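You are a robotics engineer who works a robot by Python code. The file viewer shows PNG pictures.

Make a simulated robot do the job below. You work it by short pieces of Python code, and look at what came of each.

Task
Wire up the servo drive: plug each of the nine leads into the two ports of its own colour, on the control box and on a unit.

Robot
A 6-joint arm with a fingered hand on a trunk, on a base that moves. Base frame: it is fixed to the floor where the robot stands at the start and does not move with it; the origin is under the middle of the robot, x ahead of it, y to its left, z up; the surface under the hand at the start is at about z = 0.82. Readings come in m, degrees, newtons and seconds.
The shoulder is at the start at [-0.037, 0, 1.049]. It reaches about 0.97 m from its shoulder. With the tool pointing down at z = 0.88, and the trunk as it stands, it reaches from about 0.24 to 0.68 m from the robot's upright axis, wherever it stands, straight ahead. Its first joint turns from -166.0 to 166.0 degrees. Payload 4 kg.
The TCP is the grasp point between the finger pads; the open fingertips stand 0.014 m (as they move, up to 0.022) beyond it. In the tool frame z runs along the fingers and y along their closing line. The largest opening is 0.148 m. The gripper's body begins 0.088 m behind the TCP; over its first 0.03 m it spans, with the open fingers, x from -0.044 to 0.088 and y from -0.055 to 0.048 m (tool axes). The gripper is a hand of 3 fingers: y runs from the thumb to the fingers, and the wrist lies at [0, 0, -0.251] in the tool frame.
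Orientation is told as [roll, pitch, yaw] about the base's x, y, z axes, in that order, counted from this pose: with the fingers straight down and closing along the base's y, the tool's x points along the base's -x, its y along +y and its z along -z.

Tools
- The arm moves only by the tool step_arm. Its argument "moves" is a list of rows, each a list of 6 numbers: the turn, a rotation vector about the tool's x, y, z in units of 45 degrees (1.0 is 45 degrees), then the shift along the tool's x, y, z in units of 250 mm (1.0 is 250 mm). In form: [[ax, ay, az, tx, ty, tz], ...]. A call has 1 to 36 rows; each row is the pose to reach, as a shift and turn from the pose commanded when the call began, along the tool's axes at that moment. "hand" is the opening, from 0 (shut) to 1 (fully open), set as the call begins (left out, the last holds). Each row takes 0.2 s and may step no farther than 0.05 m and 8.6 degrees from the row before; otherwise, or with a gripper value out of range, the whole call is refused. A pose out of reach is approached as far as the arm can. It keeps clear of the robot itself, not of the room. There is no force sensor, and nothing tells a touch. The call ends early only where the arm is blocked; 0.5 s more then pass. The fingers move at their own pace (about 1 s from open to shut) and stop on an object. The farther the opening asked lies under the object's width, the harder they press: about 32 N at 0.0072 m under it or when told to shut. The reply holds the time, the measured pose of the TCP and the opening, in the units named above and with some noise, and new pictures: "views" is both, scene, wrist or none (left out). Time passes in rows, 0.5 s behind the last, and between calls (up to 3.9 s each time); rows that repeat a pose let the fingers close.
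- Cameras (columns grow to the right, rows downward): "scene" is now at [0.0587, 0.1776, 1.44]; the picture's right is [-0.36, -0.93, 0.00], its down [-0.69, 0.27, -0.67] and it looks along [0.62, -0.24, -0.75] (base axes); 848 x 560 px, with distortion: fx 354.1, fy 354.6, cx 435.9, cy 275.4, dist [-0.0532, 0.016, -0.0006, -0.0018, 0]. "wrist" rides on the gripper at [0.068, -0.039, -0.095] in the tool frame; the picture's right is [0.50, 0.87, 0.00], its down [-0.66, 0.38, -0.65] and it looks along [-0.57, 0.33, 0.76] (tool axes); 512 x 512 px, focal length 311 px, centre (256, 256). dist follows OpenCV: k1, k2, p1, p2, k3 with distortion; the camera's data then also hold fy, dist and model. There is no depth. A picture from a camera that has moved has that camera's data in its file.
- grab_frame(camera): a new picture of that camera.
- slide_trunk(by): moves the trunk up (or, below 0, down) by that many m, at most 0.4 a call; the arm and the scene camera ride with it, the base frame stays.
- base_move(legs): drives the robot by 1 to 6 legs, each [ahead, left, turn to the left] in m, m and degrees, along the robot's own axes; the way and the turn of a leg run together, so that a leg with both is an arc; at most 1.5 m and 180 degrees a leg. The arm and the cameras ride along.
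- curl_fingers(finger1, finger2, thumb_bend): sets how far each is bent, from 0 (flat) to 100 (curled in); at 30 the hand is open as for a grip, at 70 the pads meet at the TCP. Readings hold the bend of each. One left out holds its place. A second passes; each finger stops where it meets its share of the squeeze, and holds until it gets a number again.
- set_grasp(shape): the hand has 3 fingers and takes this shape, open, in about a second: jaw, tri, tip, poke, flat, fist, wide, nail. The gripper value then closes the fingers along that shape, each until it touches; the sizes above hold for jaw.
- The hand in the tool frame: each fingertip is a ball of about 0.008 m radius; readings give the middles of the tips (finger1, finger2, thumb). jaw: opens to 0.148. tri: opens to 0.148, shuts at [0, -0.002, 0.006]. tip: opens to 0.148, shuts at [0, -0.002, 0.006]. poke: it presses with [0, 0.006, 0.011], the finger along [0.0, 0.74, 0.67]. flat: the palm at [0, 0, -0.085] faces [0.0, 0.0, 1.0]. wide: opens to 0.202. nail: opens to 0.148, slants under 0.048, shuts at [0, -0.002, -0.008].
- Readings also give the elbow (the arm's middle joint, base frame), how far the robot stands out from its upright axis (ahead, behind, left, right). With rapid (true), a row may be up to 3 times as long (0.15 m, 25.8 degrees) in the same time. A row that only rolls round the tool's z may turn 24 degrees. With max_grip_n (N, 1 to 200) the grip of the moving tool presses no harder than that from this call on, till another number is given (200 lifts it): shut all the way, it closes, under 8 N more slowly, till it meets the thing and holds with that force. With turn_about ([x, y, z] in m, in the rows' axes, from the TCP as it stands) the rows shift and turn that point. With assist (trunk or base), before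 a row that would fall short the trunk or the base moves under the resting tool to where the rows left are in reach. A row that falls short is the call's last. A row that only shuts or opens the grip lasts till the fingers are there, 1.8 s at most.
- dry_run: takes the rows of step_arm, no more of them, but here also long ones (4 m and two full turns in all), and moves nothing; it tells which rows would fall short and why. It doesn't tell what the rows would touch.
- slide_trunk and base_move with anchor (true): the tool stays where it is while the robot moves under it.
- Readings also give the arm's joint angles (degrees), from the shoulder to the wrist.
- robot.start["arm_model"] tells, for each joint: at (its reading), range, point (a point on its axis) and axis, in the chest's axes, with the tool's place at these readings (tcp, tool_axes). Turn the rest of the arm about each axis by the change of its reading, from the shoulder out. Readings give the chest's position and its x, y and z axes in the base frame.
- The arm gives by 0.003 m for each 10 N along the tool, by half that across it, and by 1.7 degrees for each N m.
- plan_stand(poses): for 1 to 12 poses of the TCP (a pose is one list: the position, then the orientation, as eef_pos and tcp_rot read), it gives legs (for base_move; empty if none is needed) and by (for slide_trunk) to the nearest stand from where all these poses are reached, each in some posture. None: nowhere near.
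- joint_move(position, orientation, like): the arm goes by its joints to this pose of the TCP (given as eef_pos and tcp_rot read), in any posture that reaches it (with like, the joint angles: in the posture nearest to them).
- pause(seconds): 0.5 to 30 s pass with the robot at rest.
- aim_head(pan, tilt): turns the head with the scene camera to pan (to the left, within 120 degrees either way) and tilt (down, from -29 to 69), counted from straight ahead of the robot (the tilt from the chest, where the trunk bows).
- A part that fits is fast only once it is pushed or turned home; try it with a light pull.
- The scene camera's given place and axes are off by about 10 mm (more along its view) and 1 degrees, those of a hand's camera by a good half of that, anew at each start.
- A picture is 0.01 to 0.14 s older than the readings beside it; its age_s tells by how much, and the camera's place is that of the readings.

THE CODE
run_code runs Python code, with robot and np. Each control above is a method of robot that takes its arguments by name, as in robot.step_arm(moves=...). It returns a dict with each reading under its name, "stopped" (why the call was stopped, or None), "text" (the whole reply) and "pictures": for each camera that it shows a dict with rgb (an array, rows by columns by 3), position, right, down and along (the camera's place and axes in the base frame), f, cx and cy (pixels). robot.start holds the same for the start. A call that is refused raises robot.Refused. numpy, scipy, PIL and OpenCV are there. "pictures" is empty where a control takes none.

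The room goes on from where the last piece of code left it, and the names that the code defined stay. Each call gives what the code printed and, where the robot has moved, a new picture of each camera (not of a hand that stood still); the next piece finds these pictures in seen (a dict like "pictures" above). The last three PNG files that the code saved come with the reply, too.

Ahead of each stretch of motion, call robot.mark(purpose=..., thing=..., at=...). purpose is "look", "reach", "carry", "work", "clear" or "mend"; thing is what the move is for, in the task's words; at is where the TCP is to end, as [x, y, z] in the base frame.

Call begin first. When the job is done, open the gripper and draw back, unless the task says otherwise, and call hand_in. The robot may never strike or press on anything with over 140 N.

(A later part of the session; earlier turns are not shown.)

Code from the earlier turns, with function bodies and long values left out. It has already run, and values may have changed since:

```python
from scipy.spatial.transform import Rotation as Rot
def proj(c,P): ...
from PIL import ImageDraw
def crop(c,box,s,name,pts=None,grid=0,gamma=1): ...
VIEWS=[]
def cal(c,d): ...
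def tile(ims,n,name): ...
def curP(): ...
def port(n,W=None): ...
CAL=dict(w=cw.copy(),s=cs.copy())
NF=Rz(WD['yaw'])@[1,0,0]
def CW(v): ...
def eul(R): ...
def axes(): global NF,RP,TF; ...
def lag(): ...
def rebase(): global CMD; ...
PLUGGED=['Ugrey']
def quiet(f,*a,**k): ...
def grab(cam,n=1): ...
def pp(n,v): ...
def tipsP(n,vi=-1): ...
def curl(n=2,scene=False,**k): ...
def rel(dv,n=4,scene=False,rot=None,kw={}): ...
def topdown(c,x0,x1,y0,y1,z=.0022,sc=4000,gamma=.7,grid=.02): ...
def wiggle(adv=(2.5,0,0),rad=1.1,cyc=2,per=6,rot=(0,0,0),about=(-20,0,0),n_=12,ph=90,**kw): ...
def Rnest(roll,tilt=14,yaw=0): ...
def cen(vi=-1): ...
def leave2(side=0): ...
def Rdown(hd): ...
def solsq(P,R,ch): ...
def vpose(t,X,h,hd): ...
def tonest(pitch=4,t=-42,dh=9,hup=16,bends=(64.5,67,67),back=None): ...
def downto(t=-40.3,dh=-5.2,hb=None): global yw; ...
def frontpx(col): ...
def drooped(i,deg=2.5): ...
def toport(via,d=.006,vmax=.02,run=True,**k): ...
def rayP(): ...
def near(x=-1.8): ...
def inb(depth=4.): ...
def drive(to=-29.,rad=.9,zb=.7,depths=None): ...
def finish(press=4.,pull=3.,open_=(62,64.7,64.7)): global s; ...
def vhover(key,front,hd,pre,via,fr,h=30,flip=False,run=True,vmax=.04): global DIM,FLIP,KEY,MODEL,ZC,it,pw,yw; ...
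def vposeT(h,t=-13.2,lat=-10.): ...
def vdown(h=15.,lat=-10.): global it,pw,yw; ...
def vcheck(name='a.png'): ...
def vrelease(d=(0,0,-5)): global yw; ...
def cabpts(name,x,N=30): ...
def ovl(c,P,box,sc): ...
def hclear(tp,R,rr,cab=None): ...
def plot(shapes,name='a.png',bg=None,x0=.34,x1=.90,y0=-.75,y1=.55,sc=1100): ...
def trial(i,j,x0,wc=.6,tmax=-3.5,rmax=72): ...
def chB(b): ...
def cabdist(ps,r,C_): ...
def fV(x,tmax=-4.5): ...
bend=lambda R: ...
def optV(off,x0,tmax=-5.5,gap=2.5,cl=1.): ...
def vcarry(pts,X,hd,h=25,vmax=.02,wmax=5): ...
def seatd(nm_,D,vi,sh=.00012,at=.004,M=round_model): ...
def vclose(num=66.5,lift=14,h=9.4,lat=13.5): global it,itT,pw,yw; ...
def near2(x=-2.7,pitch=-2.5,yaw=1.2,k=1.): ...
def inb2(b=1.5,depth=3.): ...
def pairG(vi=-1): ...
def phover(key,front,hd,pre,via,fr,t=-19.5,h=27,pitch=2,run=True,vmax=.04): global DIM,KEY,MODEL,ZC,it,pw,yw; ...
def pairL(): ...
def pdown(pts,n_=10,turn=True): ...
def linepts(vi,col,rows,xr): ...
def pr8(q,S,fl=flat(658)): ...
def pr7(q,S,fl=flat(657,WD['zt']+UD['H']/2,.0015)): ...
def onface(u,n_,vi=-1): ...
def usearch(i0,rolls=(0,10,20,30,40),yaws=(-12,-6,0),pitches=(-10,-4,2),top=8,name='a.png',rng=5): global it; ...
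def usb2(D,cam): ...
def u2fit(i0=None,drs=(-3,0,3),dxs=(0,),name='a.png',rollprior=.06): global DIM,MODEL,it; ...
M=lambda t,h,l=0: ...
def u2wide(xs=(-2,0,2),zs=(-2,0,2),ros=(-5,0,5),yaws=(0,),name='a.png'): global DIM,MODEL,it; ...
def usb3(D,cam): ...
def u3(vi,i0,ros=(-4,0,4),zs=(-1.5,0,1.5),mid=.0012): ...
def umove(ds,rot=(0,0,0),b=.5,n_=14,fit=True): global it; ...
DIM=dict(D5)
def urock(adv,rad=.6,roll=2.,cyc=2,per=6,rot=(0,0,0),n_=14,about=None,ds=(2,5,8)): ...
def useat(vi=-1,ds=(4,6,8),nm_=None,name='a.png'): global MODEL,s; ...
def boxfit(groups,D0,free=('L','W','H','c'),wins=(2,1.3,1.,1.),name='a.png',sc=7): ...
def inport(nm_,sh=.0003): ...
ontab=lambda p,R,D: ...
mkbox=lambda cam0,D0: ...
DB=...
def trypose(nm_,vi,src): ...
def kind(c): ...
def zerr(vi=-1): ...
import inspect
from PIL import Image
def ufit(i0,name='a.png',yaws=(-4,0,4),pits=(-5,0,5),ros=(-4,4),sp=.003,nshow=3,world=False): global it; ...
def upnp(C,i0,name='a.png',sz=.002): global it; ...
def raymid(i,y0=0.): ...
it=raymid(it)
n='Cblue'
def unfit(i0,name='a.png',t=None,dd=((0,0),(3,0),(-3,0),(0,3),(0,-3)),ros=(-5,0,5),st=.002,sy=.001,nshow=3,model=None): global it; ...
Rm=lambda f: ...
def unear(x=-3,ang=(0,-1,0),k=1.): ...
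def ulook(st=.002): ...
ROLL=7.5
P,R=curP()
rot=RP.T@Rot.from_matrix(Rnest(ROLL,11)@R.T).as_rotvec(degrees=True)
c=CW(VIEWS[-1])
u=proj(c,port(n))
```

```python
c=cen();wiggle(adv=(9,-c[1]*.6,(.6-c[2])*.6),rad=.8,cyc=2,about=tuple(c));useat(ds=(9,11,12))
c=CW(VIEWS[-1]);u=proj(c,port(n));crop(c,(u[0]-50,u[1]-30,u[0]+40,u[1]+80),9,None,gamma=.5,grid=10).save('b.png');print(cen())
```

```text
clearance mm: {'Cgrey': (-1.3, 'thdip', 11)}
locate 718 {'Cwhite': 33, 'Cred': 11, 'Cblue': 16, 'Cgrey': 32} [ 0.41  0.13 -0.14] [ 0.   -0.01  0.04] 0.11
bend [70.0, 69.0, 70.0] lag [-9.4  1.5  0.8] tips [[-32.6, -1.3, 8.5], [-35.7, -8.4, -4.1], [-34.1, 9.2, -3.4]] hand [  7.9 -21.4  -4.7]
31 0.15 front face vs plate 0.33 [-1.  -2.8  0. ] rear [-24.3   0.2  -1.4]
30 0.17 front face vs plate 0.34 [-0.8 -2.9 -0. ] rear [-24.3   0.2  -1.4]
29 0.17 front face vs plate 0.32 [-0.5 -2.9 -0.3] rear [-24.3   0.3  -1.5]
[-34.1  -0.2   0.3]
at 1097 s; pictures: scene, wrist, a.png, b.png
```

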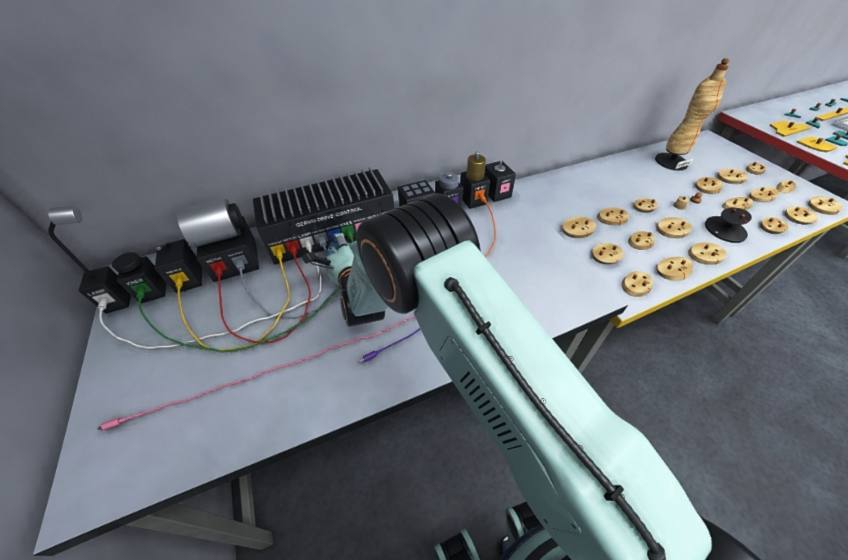

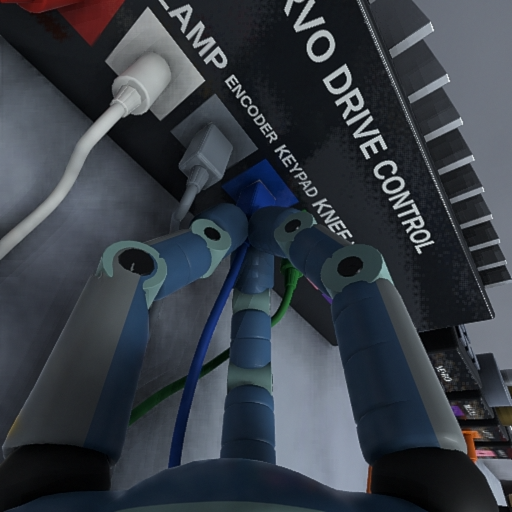

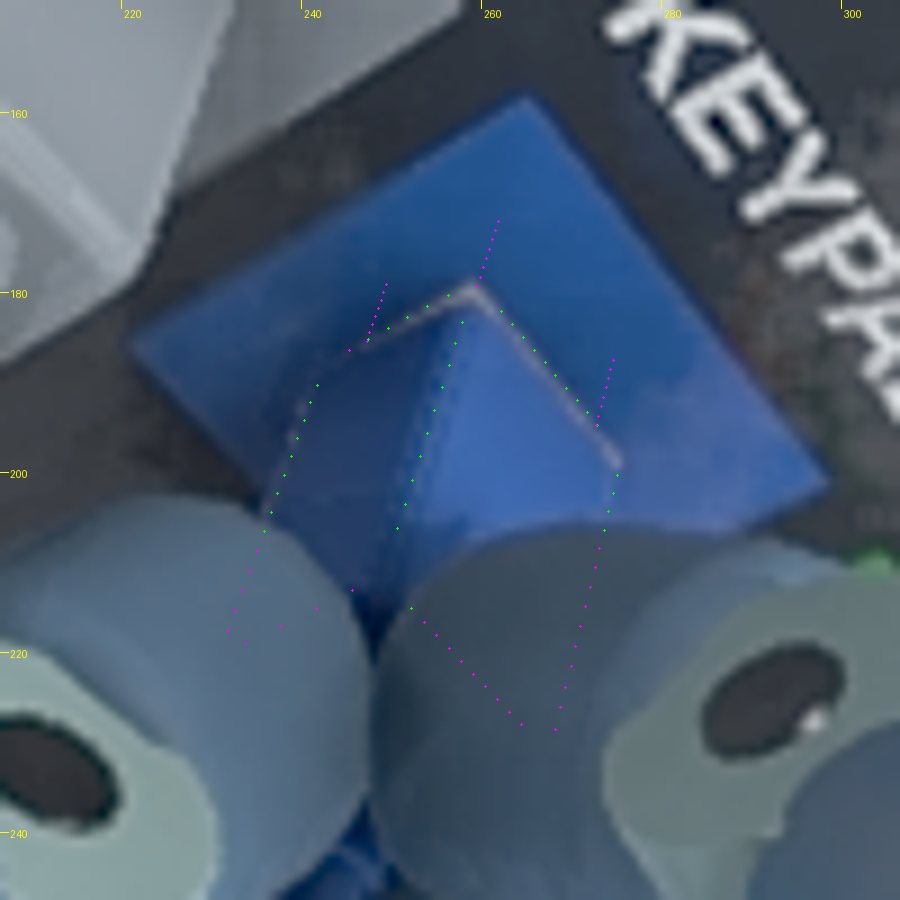

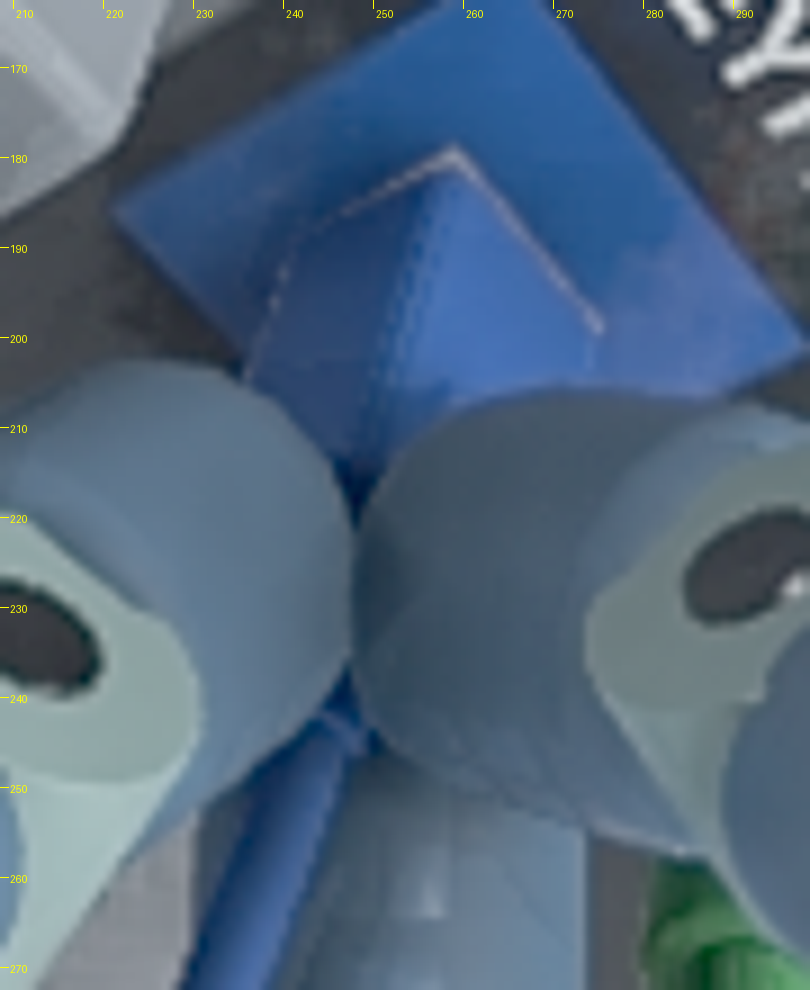

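```python
L=[]
for vi in range(692,700):
    c=CW(VIEWS[vi]);u=proj(c,port('Ublue'));r=VIEWS[vi]['r'];print(vi,u.round(0) if hasattr(u,'round') else u,r['bend'],tipsP('Ublue',vi).mean(0).round(1))
    if 60<u[0]<450 and 60<u[1]<450: L.append(crop(c,(u[0]-28,u[1]-24,u[0]+28,u[1]+32),6,None,gamma=.5,grid=20))
c=CW(VIEWS[-1]);u=proj(c,port(n));L.append(crop(c,(u[0]-28,u[1]-24,u[0]+28,u[1]+32),6,None,gamma=.5,grid=20))
im=Image.new('RGB',(340*3,340*3))
for k,x in enumerate(L[:9]): im.paste(x,(340*(k%3),340*(k//3)))
im.save('a.png')
```

```text
692 [238. 208.] [67.0, 71.0, 58.0] [-17.4  -2.3   6.8]
693 [237. 209.] [67.0, 64.0, 57.0] [-17.6  -3.8   3.2]
694 [260. 191.] [67.0, 63.0, 57.0] [-42.8   4.5  -2.3]
695 [261. 191.] [70.0, 69.0, 69.0] [-41.5   1.2   1.6]
696 [256. 196.] [71.0, 69.0, 70.0] [-33.6   0.4  -0.4]
697 [257. 196.] [71.0, 69.0, 70.0] [-33.4  -0.3   0.1]
698 [260. 194.] [65.0, 69.0, 68.0] [-33.6  -0.7   2.1]
699 [259. 194.] [62.0, 64.0, 64.0] [-36.1   0.1   3.2]
at 1097 s; pictures: a.png
```

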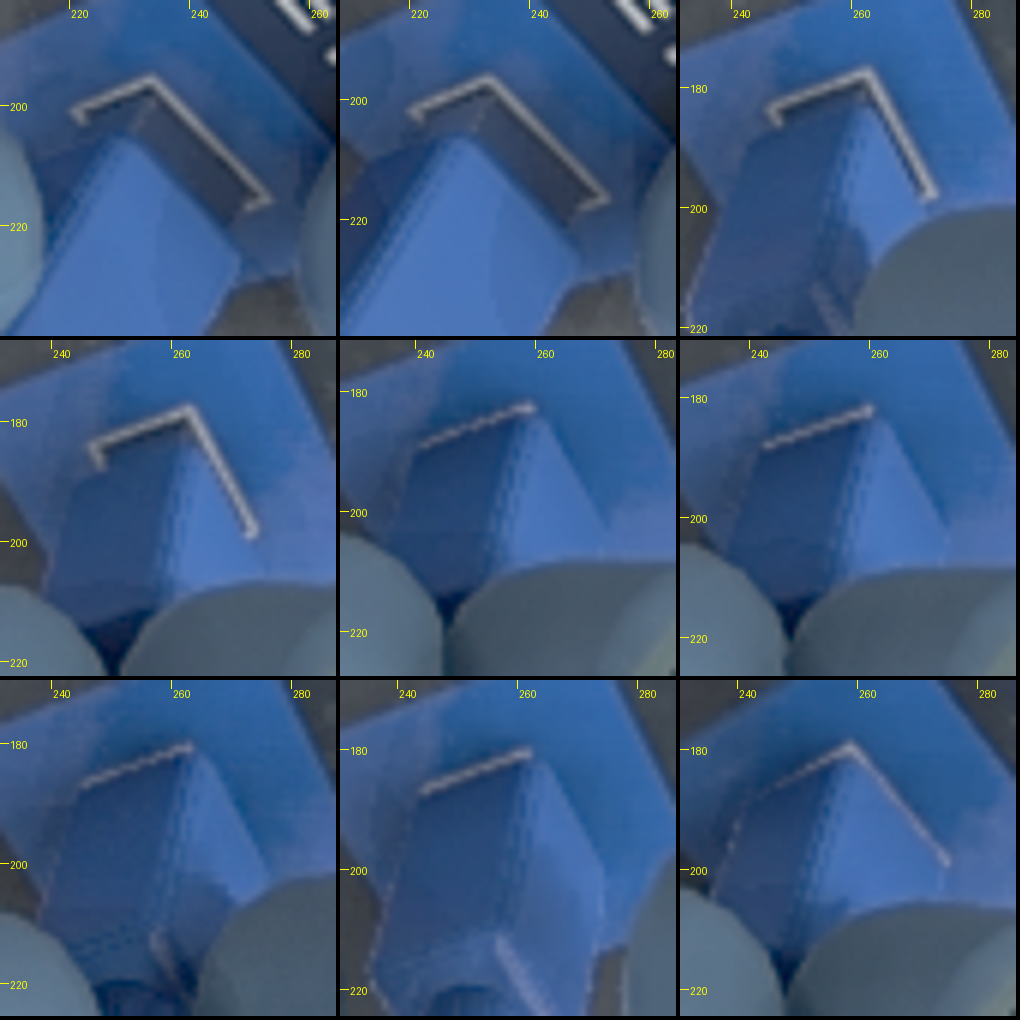

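```python
c=cen();wiggle(adv=(2.2,-c[1]*.6,(1.2-c[2])*.7),rad=1.0,cyc=1,about=tuple(c));print(cen())
L=[]
for vi in (-2,-1):
    c=CW(VIEWS[vi]);u=proj(c,port(n));L.append(crop(c,(u[0]-25,u[1]-24,u[0]+25,u[1]+26),10,None,gamma=.5,grid=20))
im=Image.new('RGB',(1010,500));im.paste(L[0],(0,0));im.paste(L[1],(510,0));im.save('a.png');print(rayP())
```

```text
clearance mm: {'Cgrey': (-0.2, 'thdip', 5)}
locate 719 {'Cwhite': 33, 'Cred': 11, 'Cblue': 17, 'Cgrey': 32} [2.45 0.67 1.06] [0.07 0.04 0.01] 0.11
bend [70.0, 69.0, 69.0] lag [-10.2   0.3   0.6] tips [[-31.3, -0.9, 7.1], [-34.9, -9.2, -4.6], [-34.0, 8.7, -2.9]] hand [  7.9 -21.2  -4.9]
[-33.4  -0.5  -0.1]
[ 1.     -0.5167 -0.5964]
at 1098 s; pictures: scene, wrist, a.png
```

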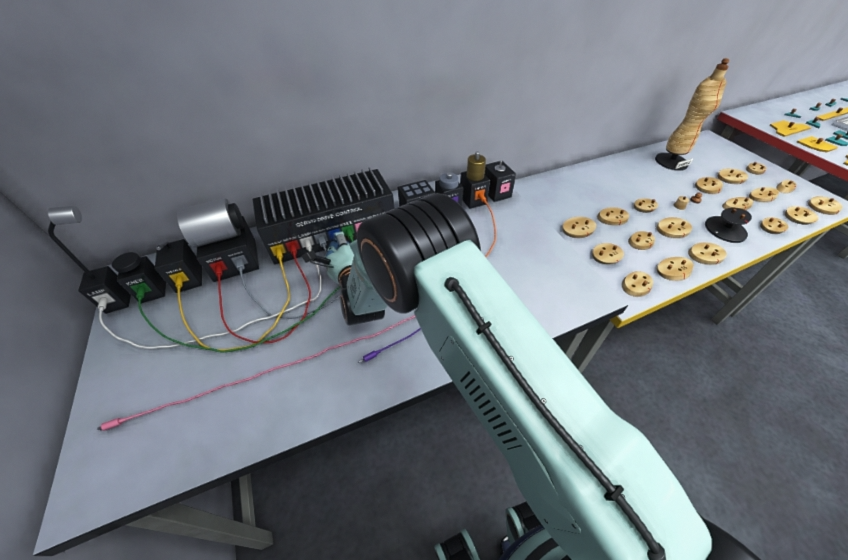

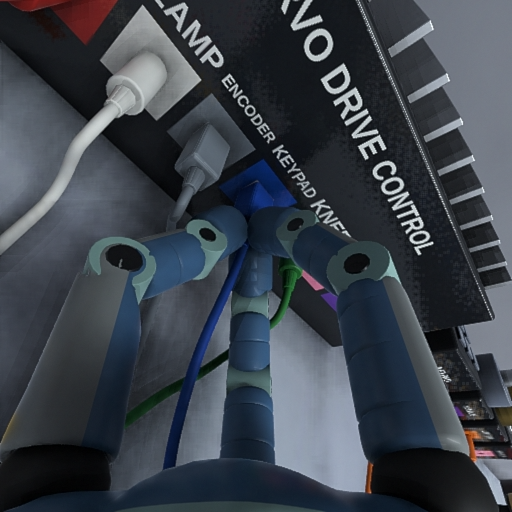

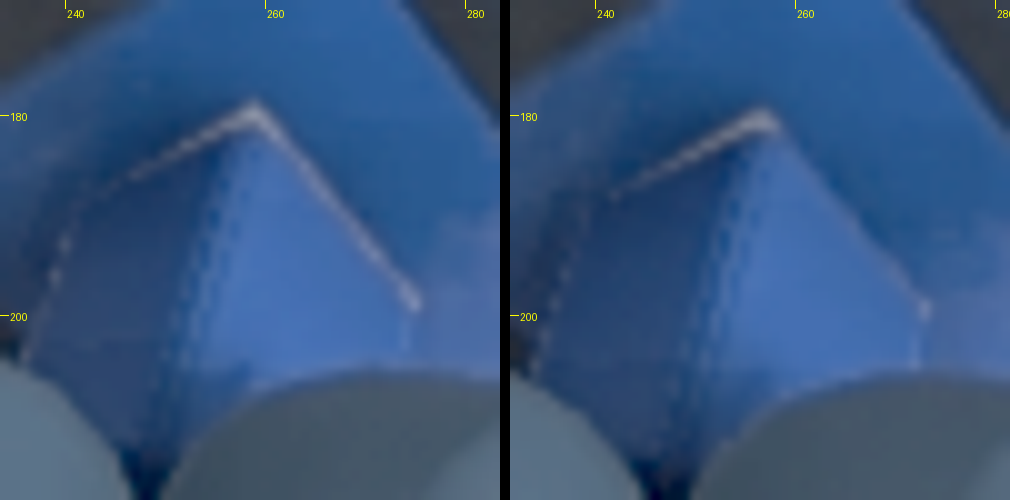

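```python
l=lag();rel([(l[0]*.5,0,0),(l[0]-1.3,0,0),(l[0]-3,0,0)],n=10);print('ring',cen(),VIEWS[-1]['r']['bend'])
robot.mark(purpose='clear',thing='blue lead plug',at=[float(x) for x in curP()[0]])
curl(finger1=63,finger2=66,thumb_bend=67,n=14);useat(ds=(10,12))
L=[]
for vi in (-3,-2,-1):
    c=CW(VIEWS[vi]);u=proj(c,port(n));L.append(crop(c,(u[0]-25,u[1]-24,u[0]+25,u[1]+46),8,None,gamma=.5,grid=20))
im=Image.new('RGB',(1220,560))
for k,x in enumerate(L): im.paste(x,(410*k,0))
im.save('b.png')
```

```text
locate 720 {'Cwhite': 33, 'Cred': 12, 'Cblue': 16, 'Cgrey': 32} [0.45 0.72 0.2 ] [0.01 0.01 0.01] 0.09
moved [-1.26  1.03  0.19] asked [-13.2   0.    0. ] lag [1.7 1.5 1. ] tips [[7.5, -1.1, 11.2], [1.2, -10.1, 1.1], [1.5, 6.9, -0.1]]
ring [-33.9  -1.3   1.2] [70.0, 68.0, 70.0]
locate 721 {'Cred': 10, 'Cpurple': 23, 'Cgreen': 2, 'Cgrey': 32, 'Cblue': 18, 'Cpink': 12, 'Cwhite': 33} [ 1.26  0.54 -0.51] [ 0.09  0.04 -0.1 ] 0.1
bend [63.0, 66.0, 67.0] tips [[14.7, 0.1, 22.8], [-1.1, -13.7, -2.8], [-0.8, 11.8, -0.6]] lag [0.2 0.1 0.2]
45 0.17 front face vs plate -0.84 [0.3 1.3 1.7] rear [-25.5  -0.9   0.8]
41 0.24 front face vs plate -0.09 [-0.3 -4.   3.7] rear [-24.7  -1.8  -1.7]
40 0.21 front face vs plate -0.05 [ 0.2 -4.   3.6] rear [-24.6  -1.8  -1.7]
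at 1101 s; pictures: scene, wrist, a.png, b.png
```

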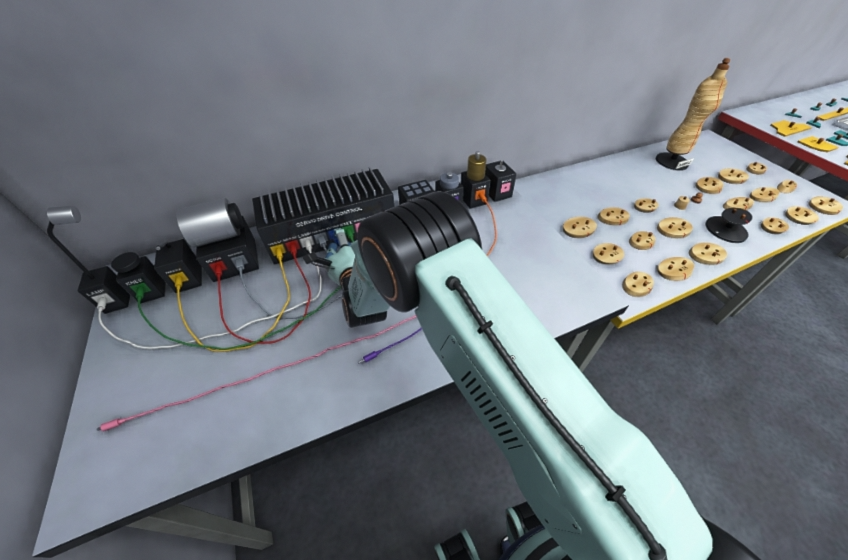

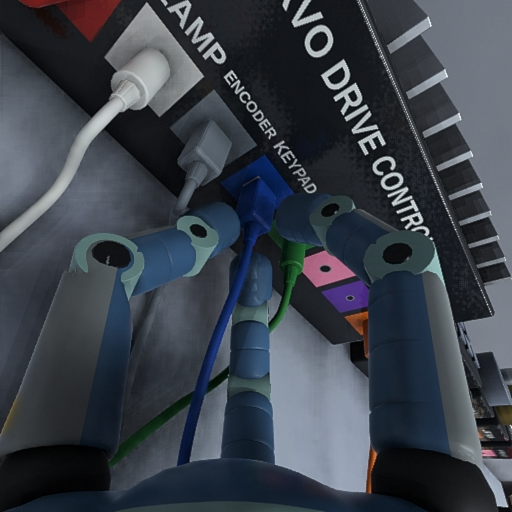

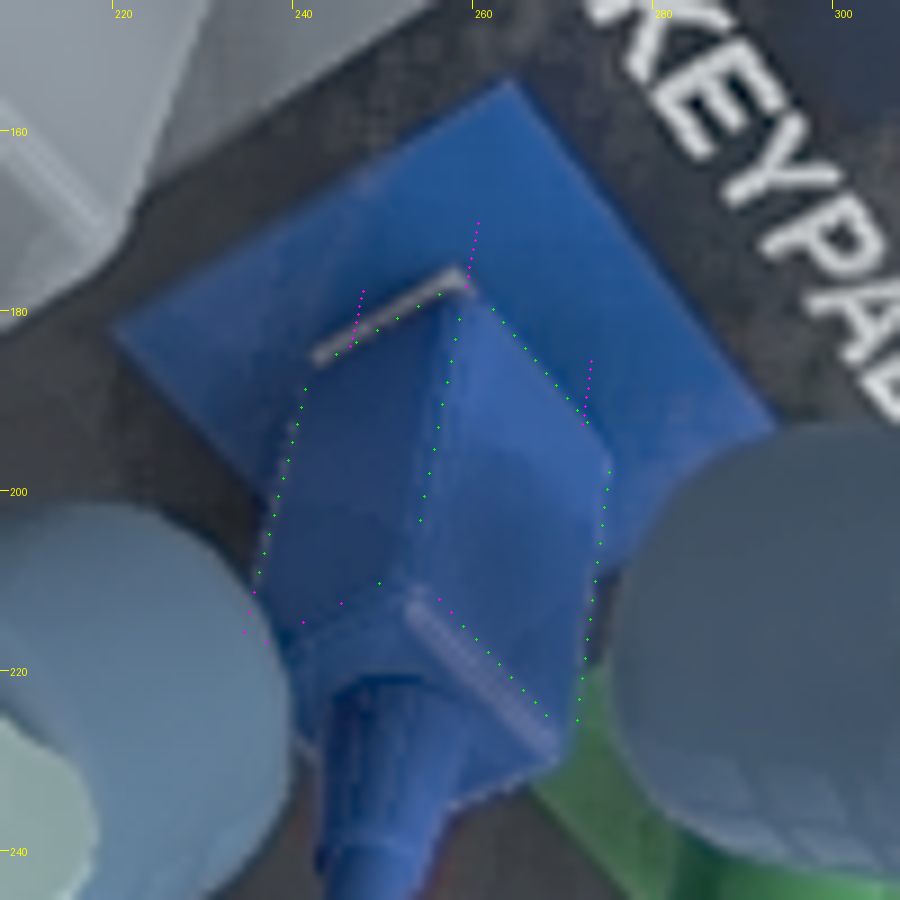

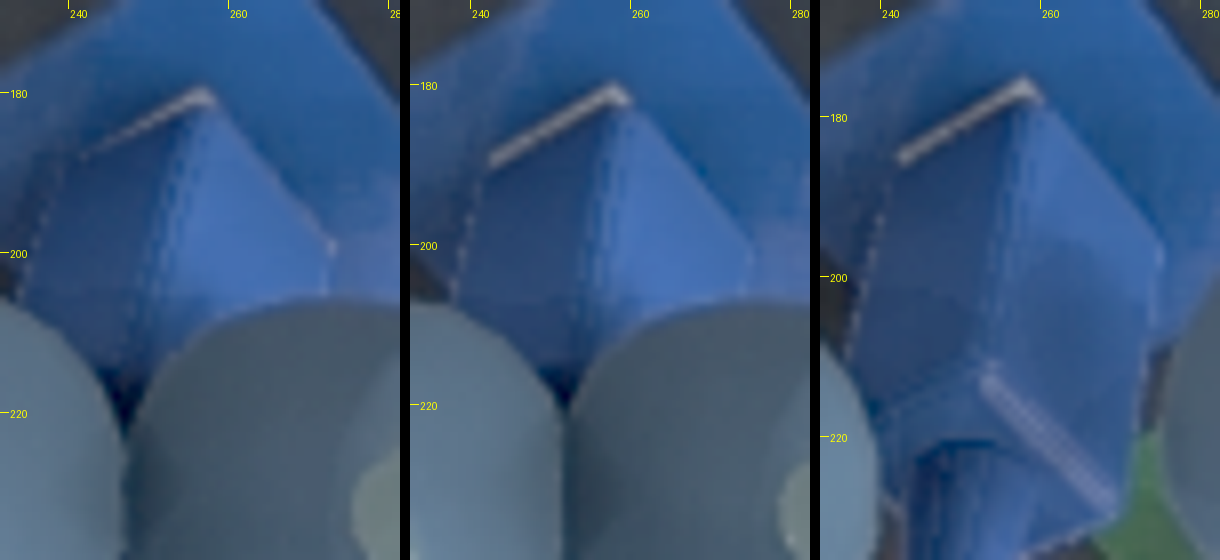

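```python
print(DB)
cs=cal(grab('scene',14),CAL['s']);topdown(cs,.42,.90,-.62,.14,z=.003,sc=1500,grid=.04).save('a.png')
```

```text
{'L': np.float64(0.025233640780868396), 'W': np.float64(0.014860198614449949), 'H': np.float64(0.012113555003303007), 'c': 0.0009}
at 1101 s; pictures: a.png
```

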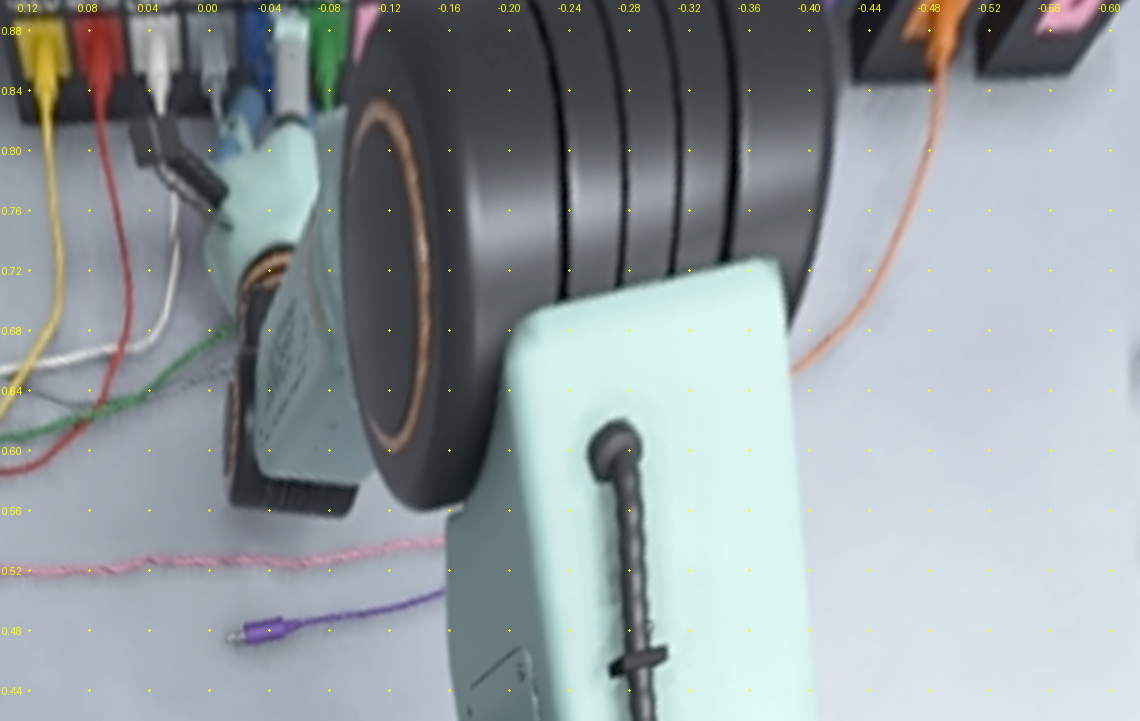

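```python
vi=len(VIEWS)-1;D_,Z=boxfit([([vi],port(n)-NF*.0006,RP,inport(n))],DB,free=('c',),name='a.png');print('face',((Z[0]['p']-port(n))@RP*1000).round(2),eul(RP.T@Z[0]['R']))
PLUGGED.append('Cblue');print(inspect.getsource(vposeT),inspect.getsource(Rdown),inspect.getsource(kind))
pre=[p for p,_ in leave2(0)];print(pre,VIEWS[-1]['r']['joint angles'])
for fl in (False,True):
    try: Q=vhover('pinkR',(.566,-.253),-77,pre=pre,via=[np.array([.70,-.11,.945]),np.array([.60,-.215,.915])],fr=[0,0,.04,.3,.8],flip=fl,run=False);print(fl,Q[-1].round(0),np.array(vposeT(15)[1]).round(2))
    except AssertionError as e: print(fl,e)
```

```text
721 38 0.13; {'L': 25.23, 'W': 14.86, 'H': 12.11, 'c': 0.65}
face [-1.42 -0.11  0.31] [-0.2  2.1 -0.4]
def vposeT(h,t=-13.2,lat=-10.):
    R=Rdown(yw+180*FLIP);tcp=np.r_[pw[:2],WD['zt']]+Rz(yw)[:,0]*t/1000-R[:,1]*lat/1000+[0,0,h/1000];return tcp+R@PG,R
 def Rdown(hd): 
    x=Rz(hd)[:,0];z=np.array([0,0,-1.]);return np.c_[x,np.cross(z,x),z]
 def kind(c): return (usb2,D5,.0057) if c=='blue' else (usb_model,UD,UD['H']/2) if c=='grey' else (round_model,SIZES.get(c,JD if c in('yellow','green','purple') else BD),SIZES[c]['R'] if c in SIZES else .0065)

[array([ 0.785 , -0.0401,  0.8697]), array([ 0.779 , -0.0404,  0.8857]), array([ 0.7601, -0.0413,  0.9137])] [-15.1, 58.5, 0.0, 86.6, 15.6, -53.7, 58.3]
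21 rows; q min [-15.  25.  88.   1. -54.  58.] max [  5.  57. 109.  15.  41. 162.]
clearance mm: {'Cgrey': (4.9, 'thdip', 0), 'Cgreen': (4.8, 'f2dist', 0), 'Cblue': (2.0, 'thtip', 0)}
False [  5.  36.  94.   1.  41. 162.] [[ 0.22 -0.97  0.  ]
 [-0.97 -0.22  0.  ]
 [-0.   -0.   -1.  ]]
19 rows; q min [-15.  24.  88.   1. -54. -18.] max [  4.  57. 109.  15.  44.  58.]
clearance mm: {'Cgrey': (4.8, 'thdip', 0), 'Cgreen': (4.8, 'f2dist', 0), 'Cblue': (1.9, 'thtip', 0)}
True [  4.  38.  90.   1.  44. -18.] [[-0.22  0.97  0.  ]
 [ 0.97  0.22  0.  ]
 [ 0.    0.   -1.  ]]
at 1101 s; pictures: a.png
```

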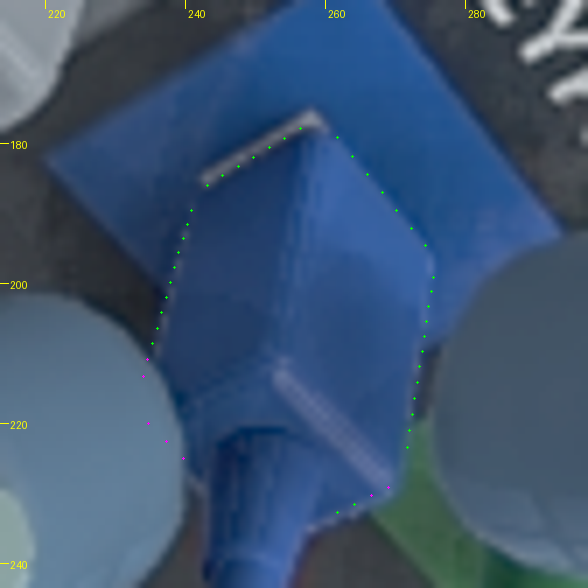

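```python
for nm_,vs in (('Ublue',[697]),('Ublue',[698]),('Ublue',[699]),('Cblue',[718]),('Cblue',[719]),('Cblue',[720]),('Cblue',[721])):
    for g0 in (.0003,.0012):
        D_,Z=quiet(boxfit,[(vs,port(nm_)-NF*g0,RP,inport(nm_))],DB,free=('c',),name=None);z=Z[0];print(nm_,vs,g0,'face',((z['p']-port(nm_))@RP*1000).round(2),eul(RP.T@z['R']),z['V'][0]['ok'].sum(),np.median(abs(z['V'][0]['e'])).round(2),round(D_['c']*1000,2))
L=[]
for nm_,vi in (('Ublue',699),('Cblue',721)):
    c=CW(VIEWS[vi]);u=proj(c,port(nm_));box=(u[0]-30,u[1]-24,u[0]+26,u[1]+50);im=crop(c,box,10,None,gamma=.5,grid=20);d=ImageDraw.Draw(im);print(RP.T@(port(nm_)-c['position']))
    for g,col in ((.5,(0,255,0)),):
        for x in (-g,-g-25.2):
            U=[proj(c,pp(nm_,(x,a*7.43,b*6.06))) for a,b in ((1,1),(-1,1),(-1,-1),(1,-1),(1,1))];d.line([((q[0]+.5-int(box[0]))*10,(q[1]+.5-int(box[1]))*10) for q in U],fill=col)
    L.append(im)
tile(L,2,'a.png')
```

```text
Ublue [697] 0.0003 face [-0.72 -0.2   0.24] [ 0.2 -0.   0.6] 25 0.17 0.69
Ublue [697] 0.0012 face [-0.72 -0.2   0.24] [ 0.2 -0.   0.6] 25 0.17 0.69
Ublue [698] 0.0003 face [-0.61 -0.25  0.36] [0.5 0.8 0.7] 24 0.13 0.74
Ublue [698] 0.0012 face [-0.61 -0.25  0.36] [0.5 0.8 0.7] 24 0.13 0.74
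Ublue [699] 0.0003 face [-1.01 -0.28  0.55] [-0.8  0.8 -0.8] 44 0.21 0.61
Ublue [699] 0.0012 face [-1.01 -0.28  0.55] [-0.8  0.8 -0.8] 44 0.21 0.61
Cblue [718] 0.0003 face [ 0.35  0.21 -0.19] [-0.2 -0.6 -0.3] 25 0.15 0.95
Cblue [718] 0.0012 face [ 0.26  0.2  -0.17] [-0.4 -0.4 -0.5] 25 0.13 0.96
Cblue [719] 0.0003 face [-0.68 -0.08 -0.01] [ 0.2 -1.1  0.1] 23 0.15 0.89
Cblue [719] 0.0012 face [-0.68 -0.08 -0.01] [ 0.2 -1.1  0.1] 23 0.15 0.89
Cblue [720] 0.0003 face [-1.17 -0.15  0.21] [-0.   0.6 -0. ] 25 0.18 0.66
Cblue [720] 0.0012 face [-1.17 -0.15  0.21] [-0.   0.6 -0. ] 25 0.18 0.66
Cblue [721] 0.0003 face [-1.42 -0.11  0.31] [-0.2  2.1 -0.4] 38 0.13 0.65
Cblue [721] 0.0012 face [-1.42 -0.11  0.31] [-0.2  2.1 -0.4] 38 0.13 0.65
[ 0.1361 -0.0761 -0.0615]
[ 0.132  -0.0651 -0.0754]
at 1101 s; pictures: a.png
```

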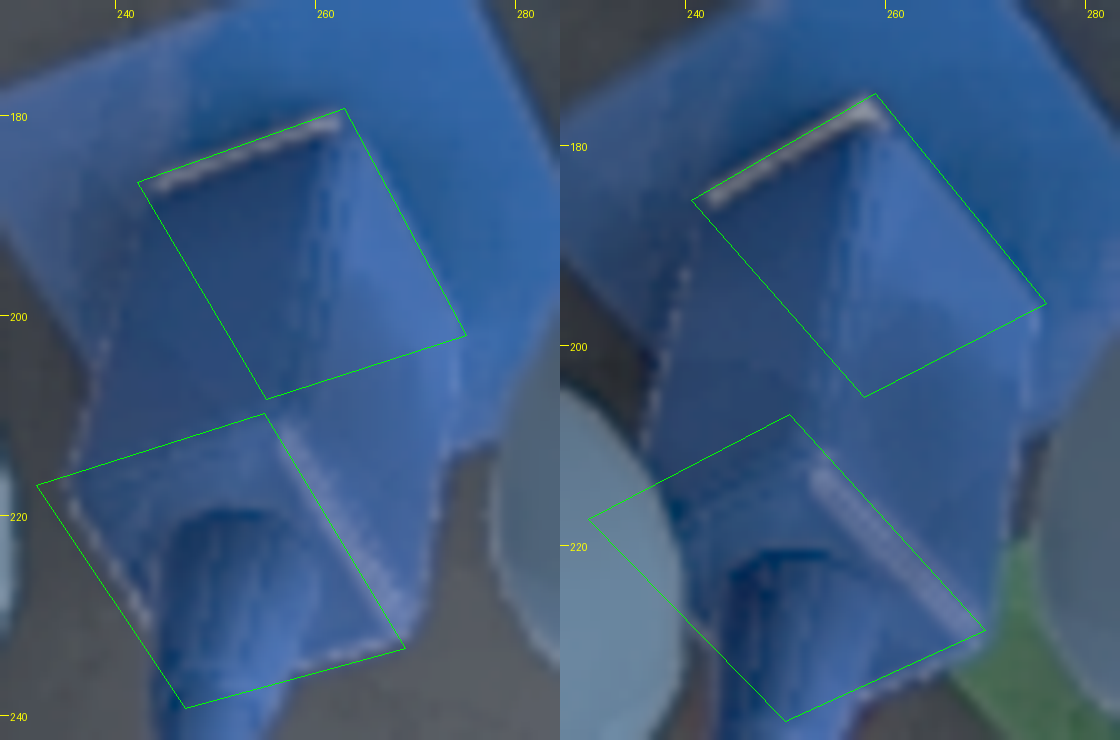

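```python
ACTIVE=[];vhover('pinkR',(.566,-.253),-77,pre=pre,via=[np.array([.70,-.11,.945]),np.array([.60,-.215,.915])],fr=[0,0,.04,.3,.8],flip=False)
topdown(CW(VIEWS[-1]),.48,.74,-.38,-.10,z=.003,sc=3600,grid=.02).save('b.png');print(DIM)
```

```text
21 rows; q min [-15.  25.  88.   1. -54.  58.] max [  5.  57. 109.  15.  41. 162.]
clearance mm: {'Cgrey': (4.9, 'thdip', 0), 'Cgreen': (4.8, 'f2dist', 0), 'Cblue': (2.0, 'thtip', 0)}
miss [-2.2 -0.5 -1.1] [-0.2  0.1 -0.2] [4.6, 35.8, 0.0, 94.8, 0.9, 40.7, 161.8] fingers [63.0, 66.0, 67.0] 0.0156 [[19.3, 11.0, 5.7], [-13.6, 8.0, 6.4], [0.9, -13.100000000000001, 5.5]]
locate 723 {} [0. 0. 0.] [0. 0. 0.] None
bend [66.0, 68.0, 61.0] tips [[12.1, 0.4, 18.1], [0.4, -9.8, -1.0], [-3.1, 19.9, -5.3]] lag [-2.2 -0.3 -0.9]
found [ 0.5654 -0.2497  0.8275] -72.4 off guess [-0.6  3.3] 4.6 scores [50, 50, 50, 50, 50] med 0.18
[[  3.2 -20.9  23.1]
 [-20.9 -16.6  22.4]
 [ -8.6  11.   23. ]]
{'L': 0.0264, 'R': 0.0065, 'c': 0.00075, 'r': 0.00272, 'l': 0.0087, 't': 0.0015, 'b': 0.0042, 'e': 0.0027, 'k': 0.7, 'round': 1}
at 1107 s; pictures: scene, wrist, a.png, b.png
```

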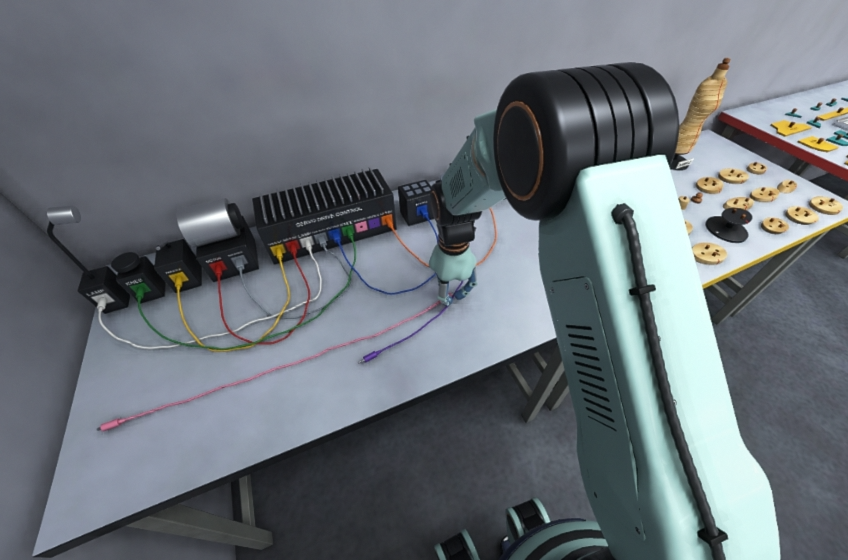

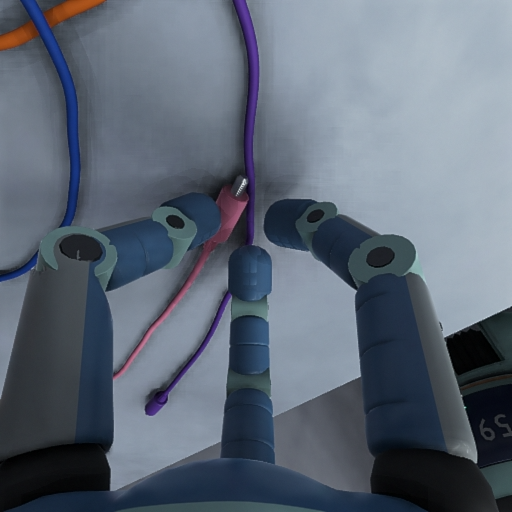

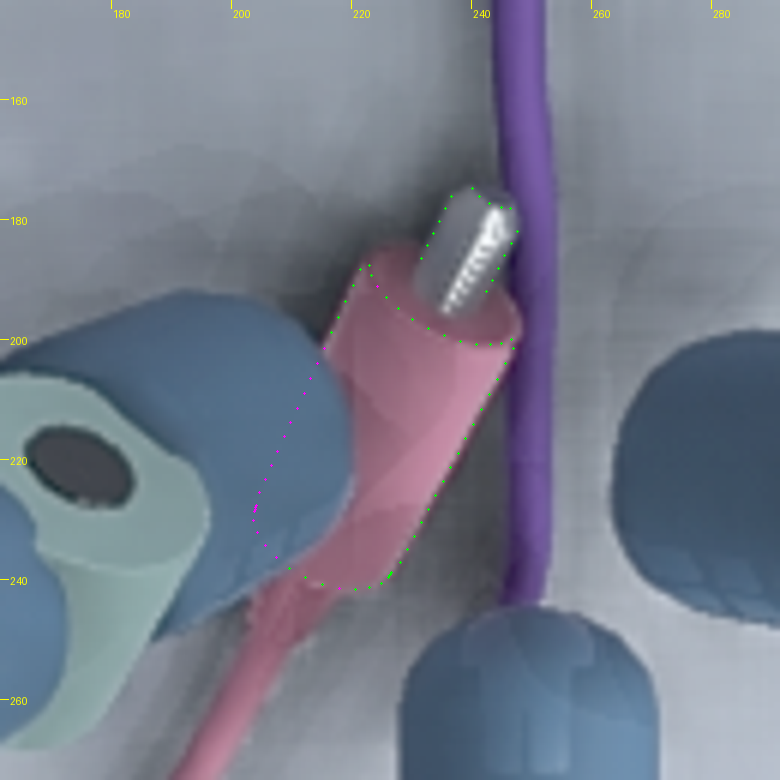

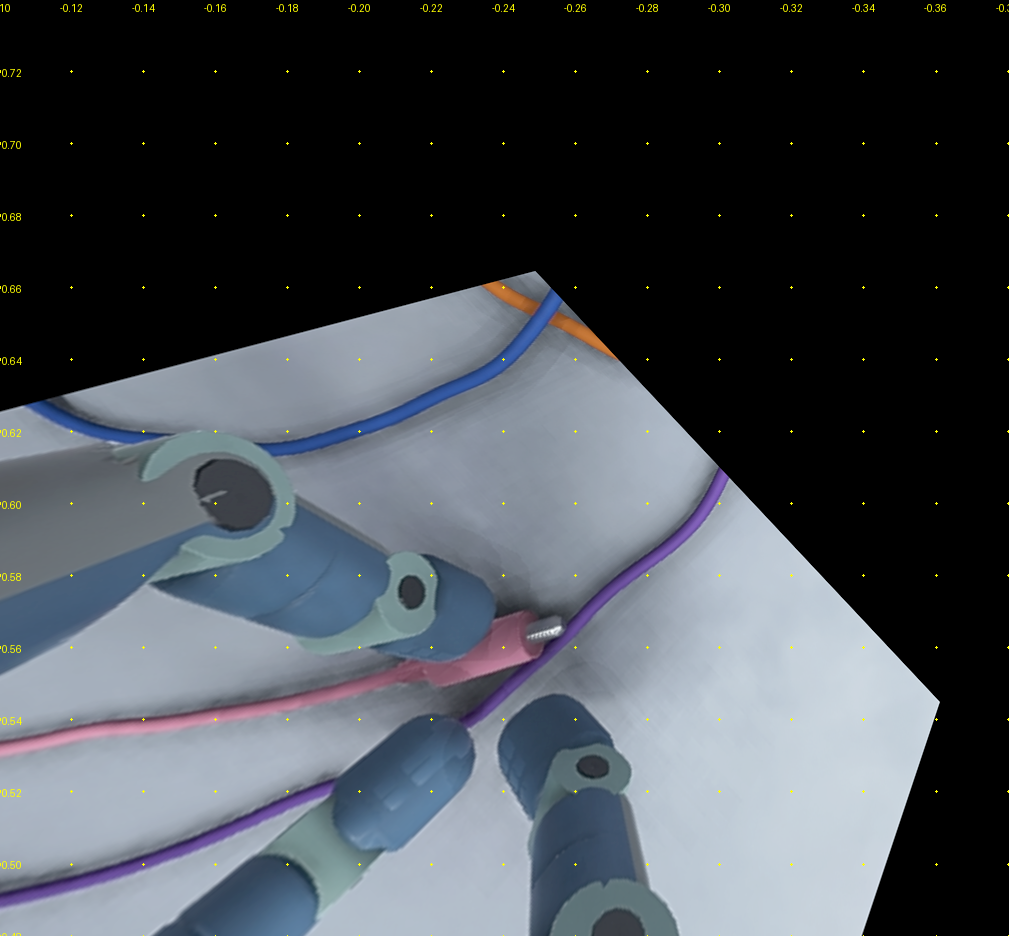

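```python
idx=[i for i,v in enumerate(VIEWS) if i>560 and v['r'].get('bend') is not None and abs(v['r']['bend'][2]-60.5)<1.6 and v['r']['bend'][1]>66.5 and v['r']['bend'][0]>64];print([(i,VIEWS[i]['r']['bend']) for i in idx])
tile([crop(VIEWS[i]['w'],(170,150,340,310),3,None,gamma=.6,grid=20) for i in idx[-6:]],3,'a.png')
```

```text
[(572, [66.0, 68.0, 60.0]), (573, [68.0, 68.0, 60.0]), (574, [68.0, 68.0, 60.0]), (575, [68.0, 68.0, 60.0]), (585, [68.0, 68.0, 60.0]), (586, [68.0, 68.0, 60.0]), (587, [68.0, 68.0, 60.0]), (612, [65.0, 67.0, 60.0]), (613, [68.0, 68.0, 60.0]), (614, [68.0, 68.0, 60.0]), (635, [65.0, 67.0, 60.0]), (636, [68.0, 68.0, 60.0]), (637, [68.0, 68.0, 60.0]), (686, [67.0, 69.0, 60.0]), (723, [66.0, 68.0, 61.0])]
at 1107 s; pictures: a.png
```

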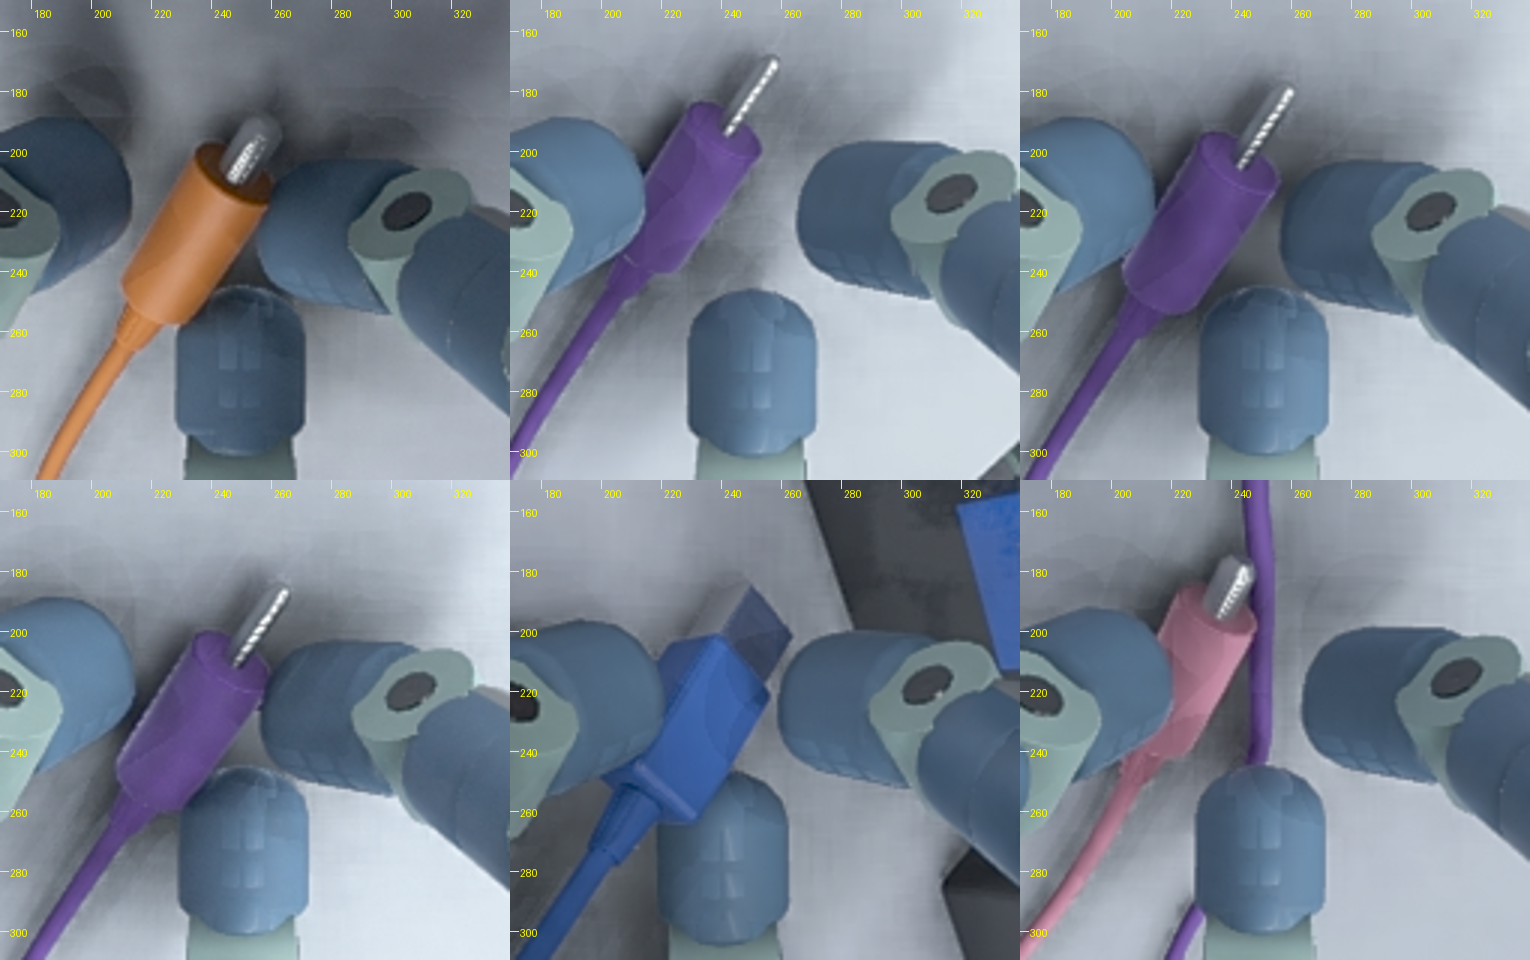

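```python
vdown(h=15.8)
```

```text
miss [0.9 0.9 0.3] [ 0.2 -0.1  0.3] [4.3, 37.2, 0.0, 94.5, 1.4, 39.4, 156.6] fingers [68.0, 69.0, 60.0] 0.0192 [[11.299999999999999, 5.8999999999999995, 6.0], [-9.700000000000001, 4.8, 5.1000000000000005], [-0.1, -26.0, 5.4]]
on table [ 0.5661 -0.2495  0.8276] -72.9 scores [59, 59, 59, 59, 41, 59, 59] sd [0.12 0.06] 0.2
[[ -2.4 -15.4  10. ]
 [-23.4 -14.6  11. ]
 [-14.2  16.4  10.7]]
at 1108 s; pictures: scene, wrist, a.png
```

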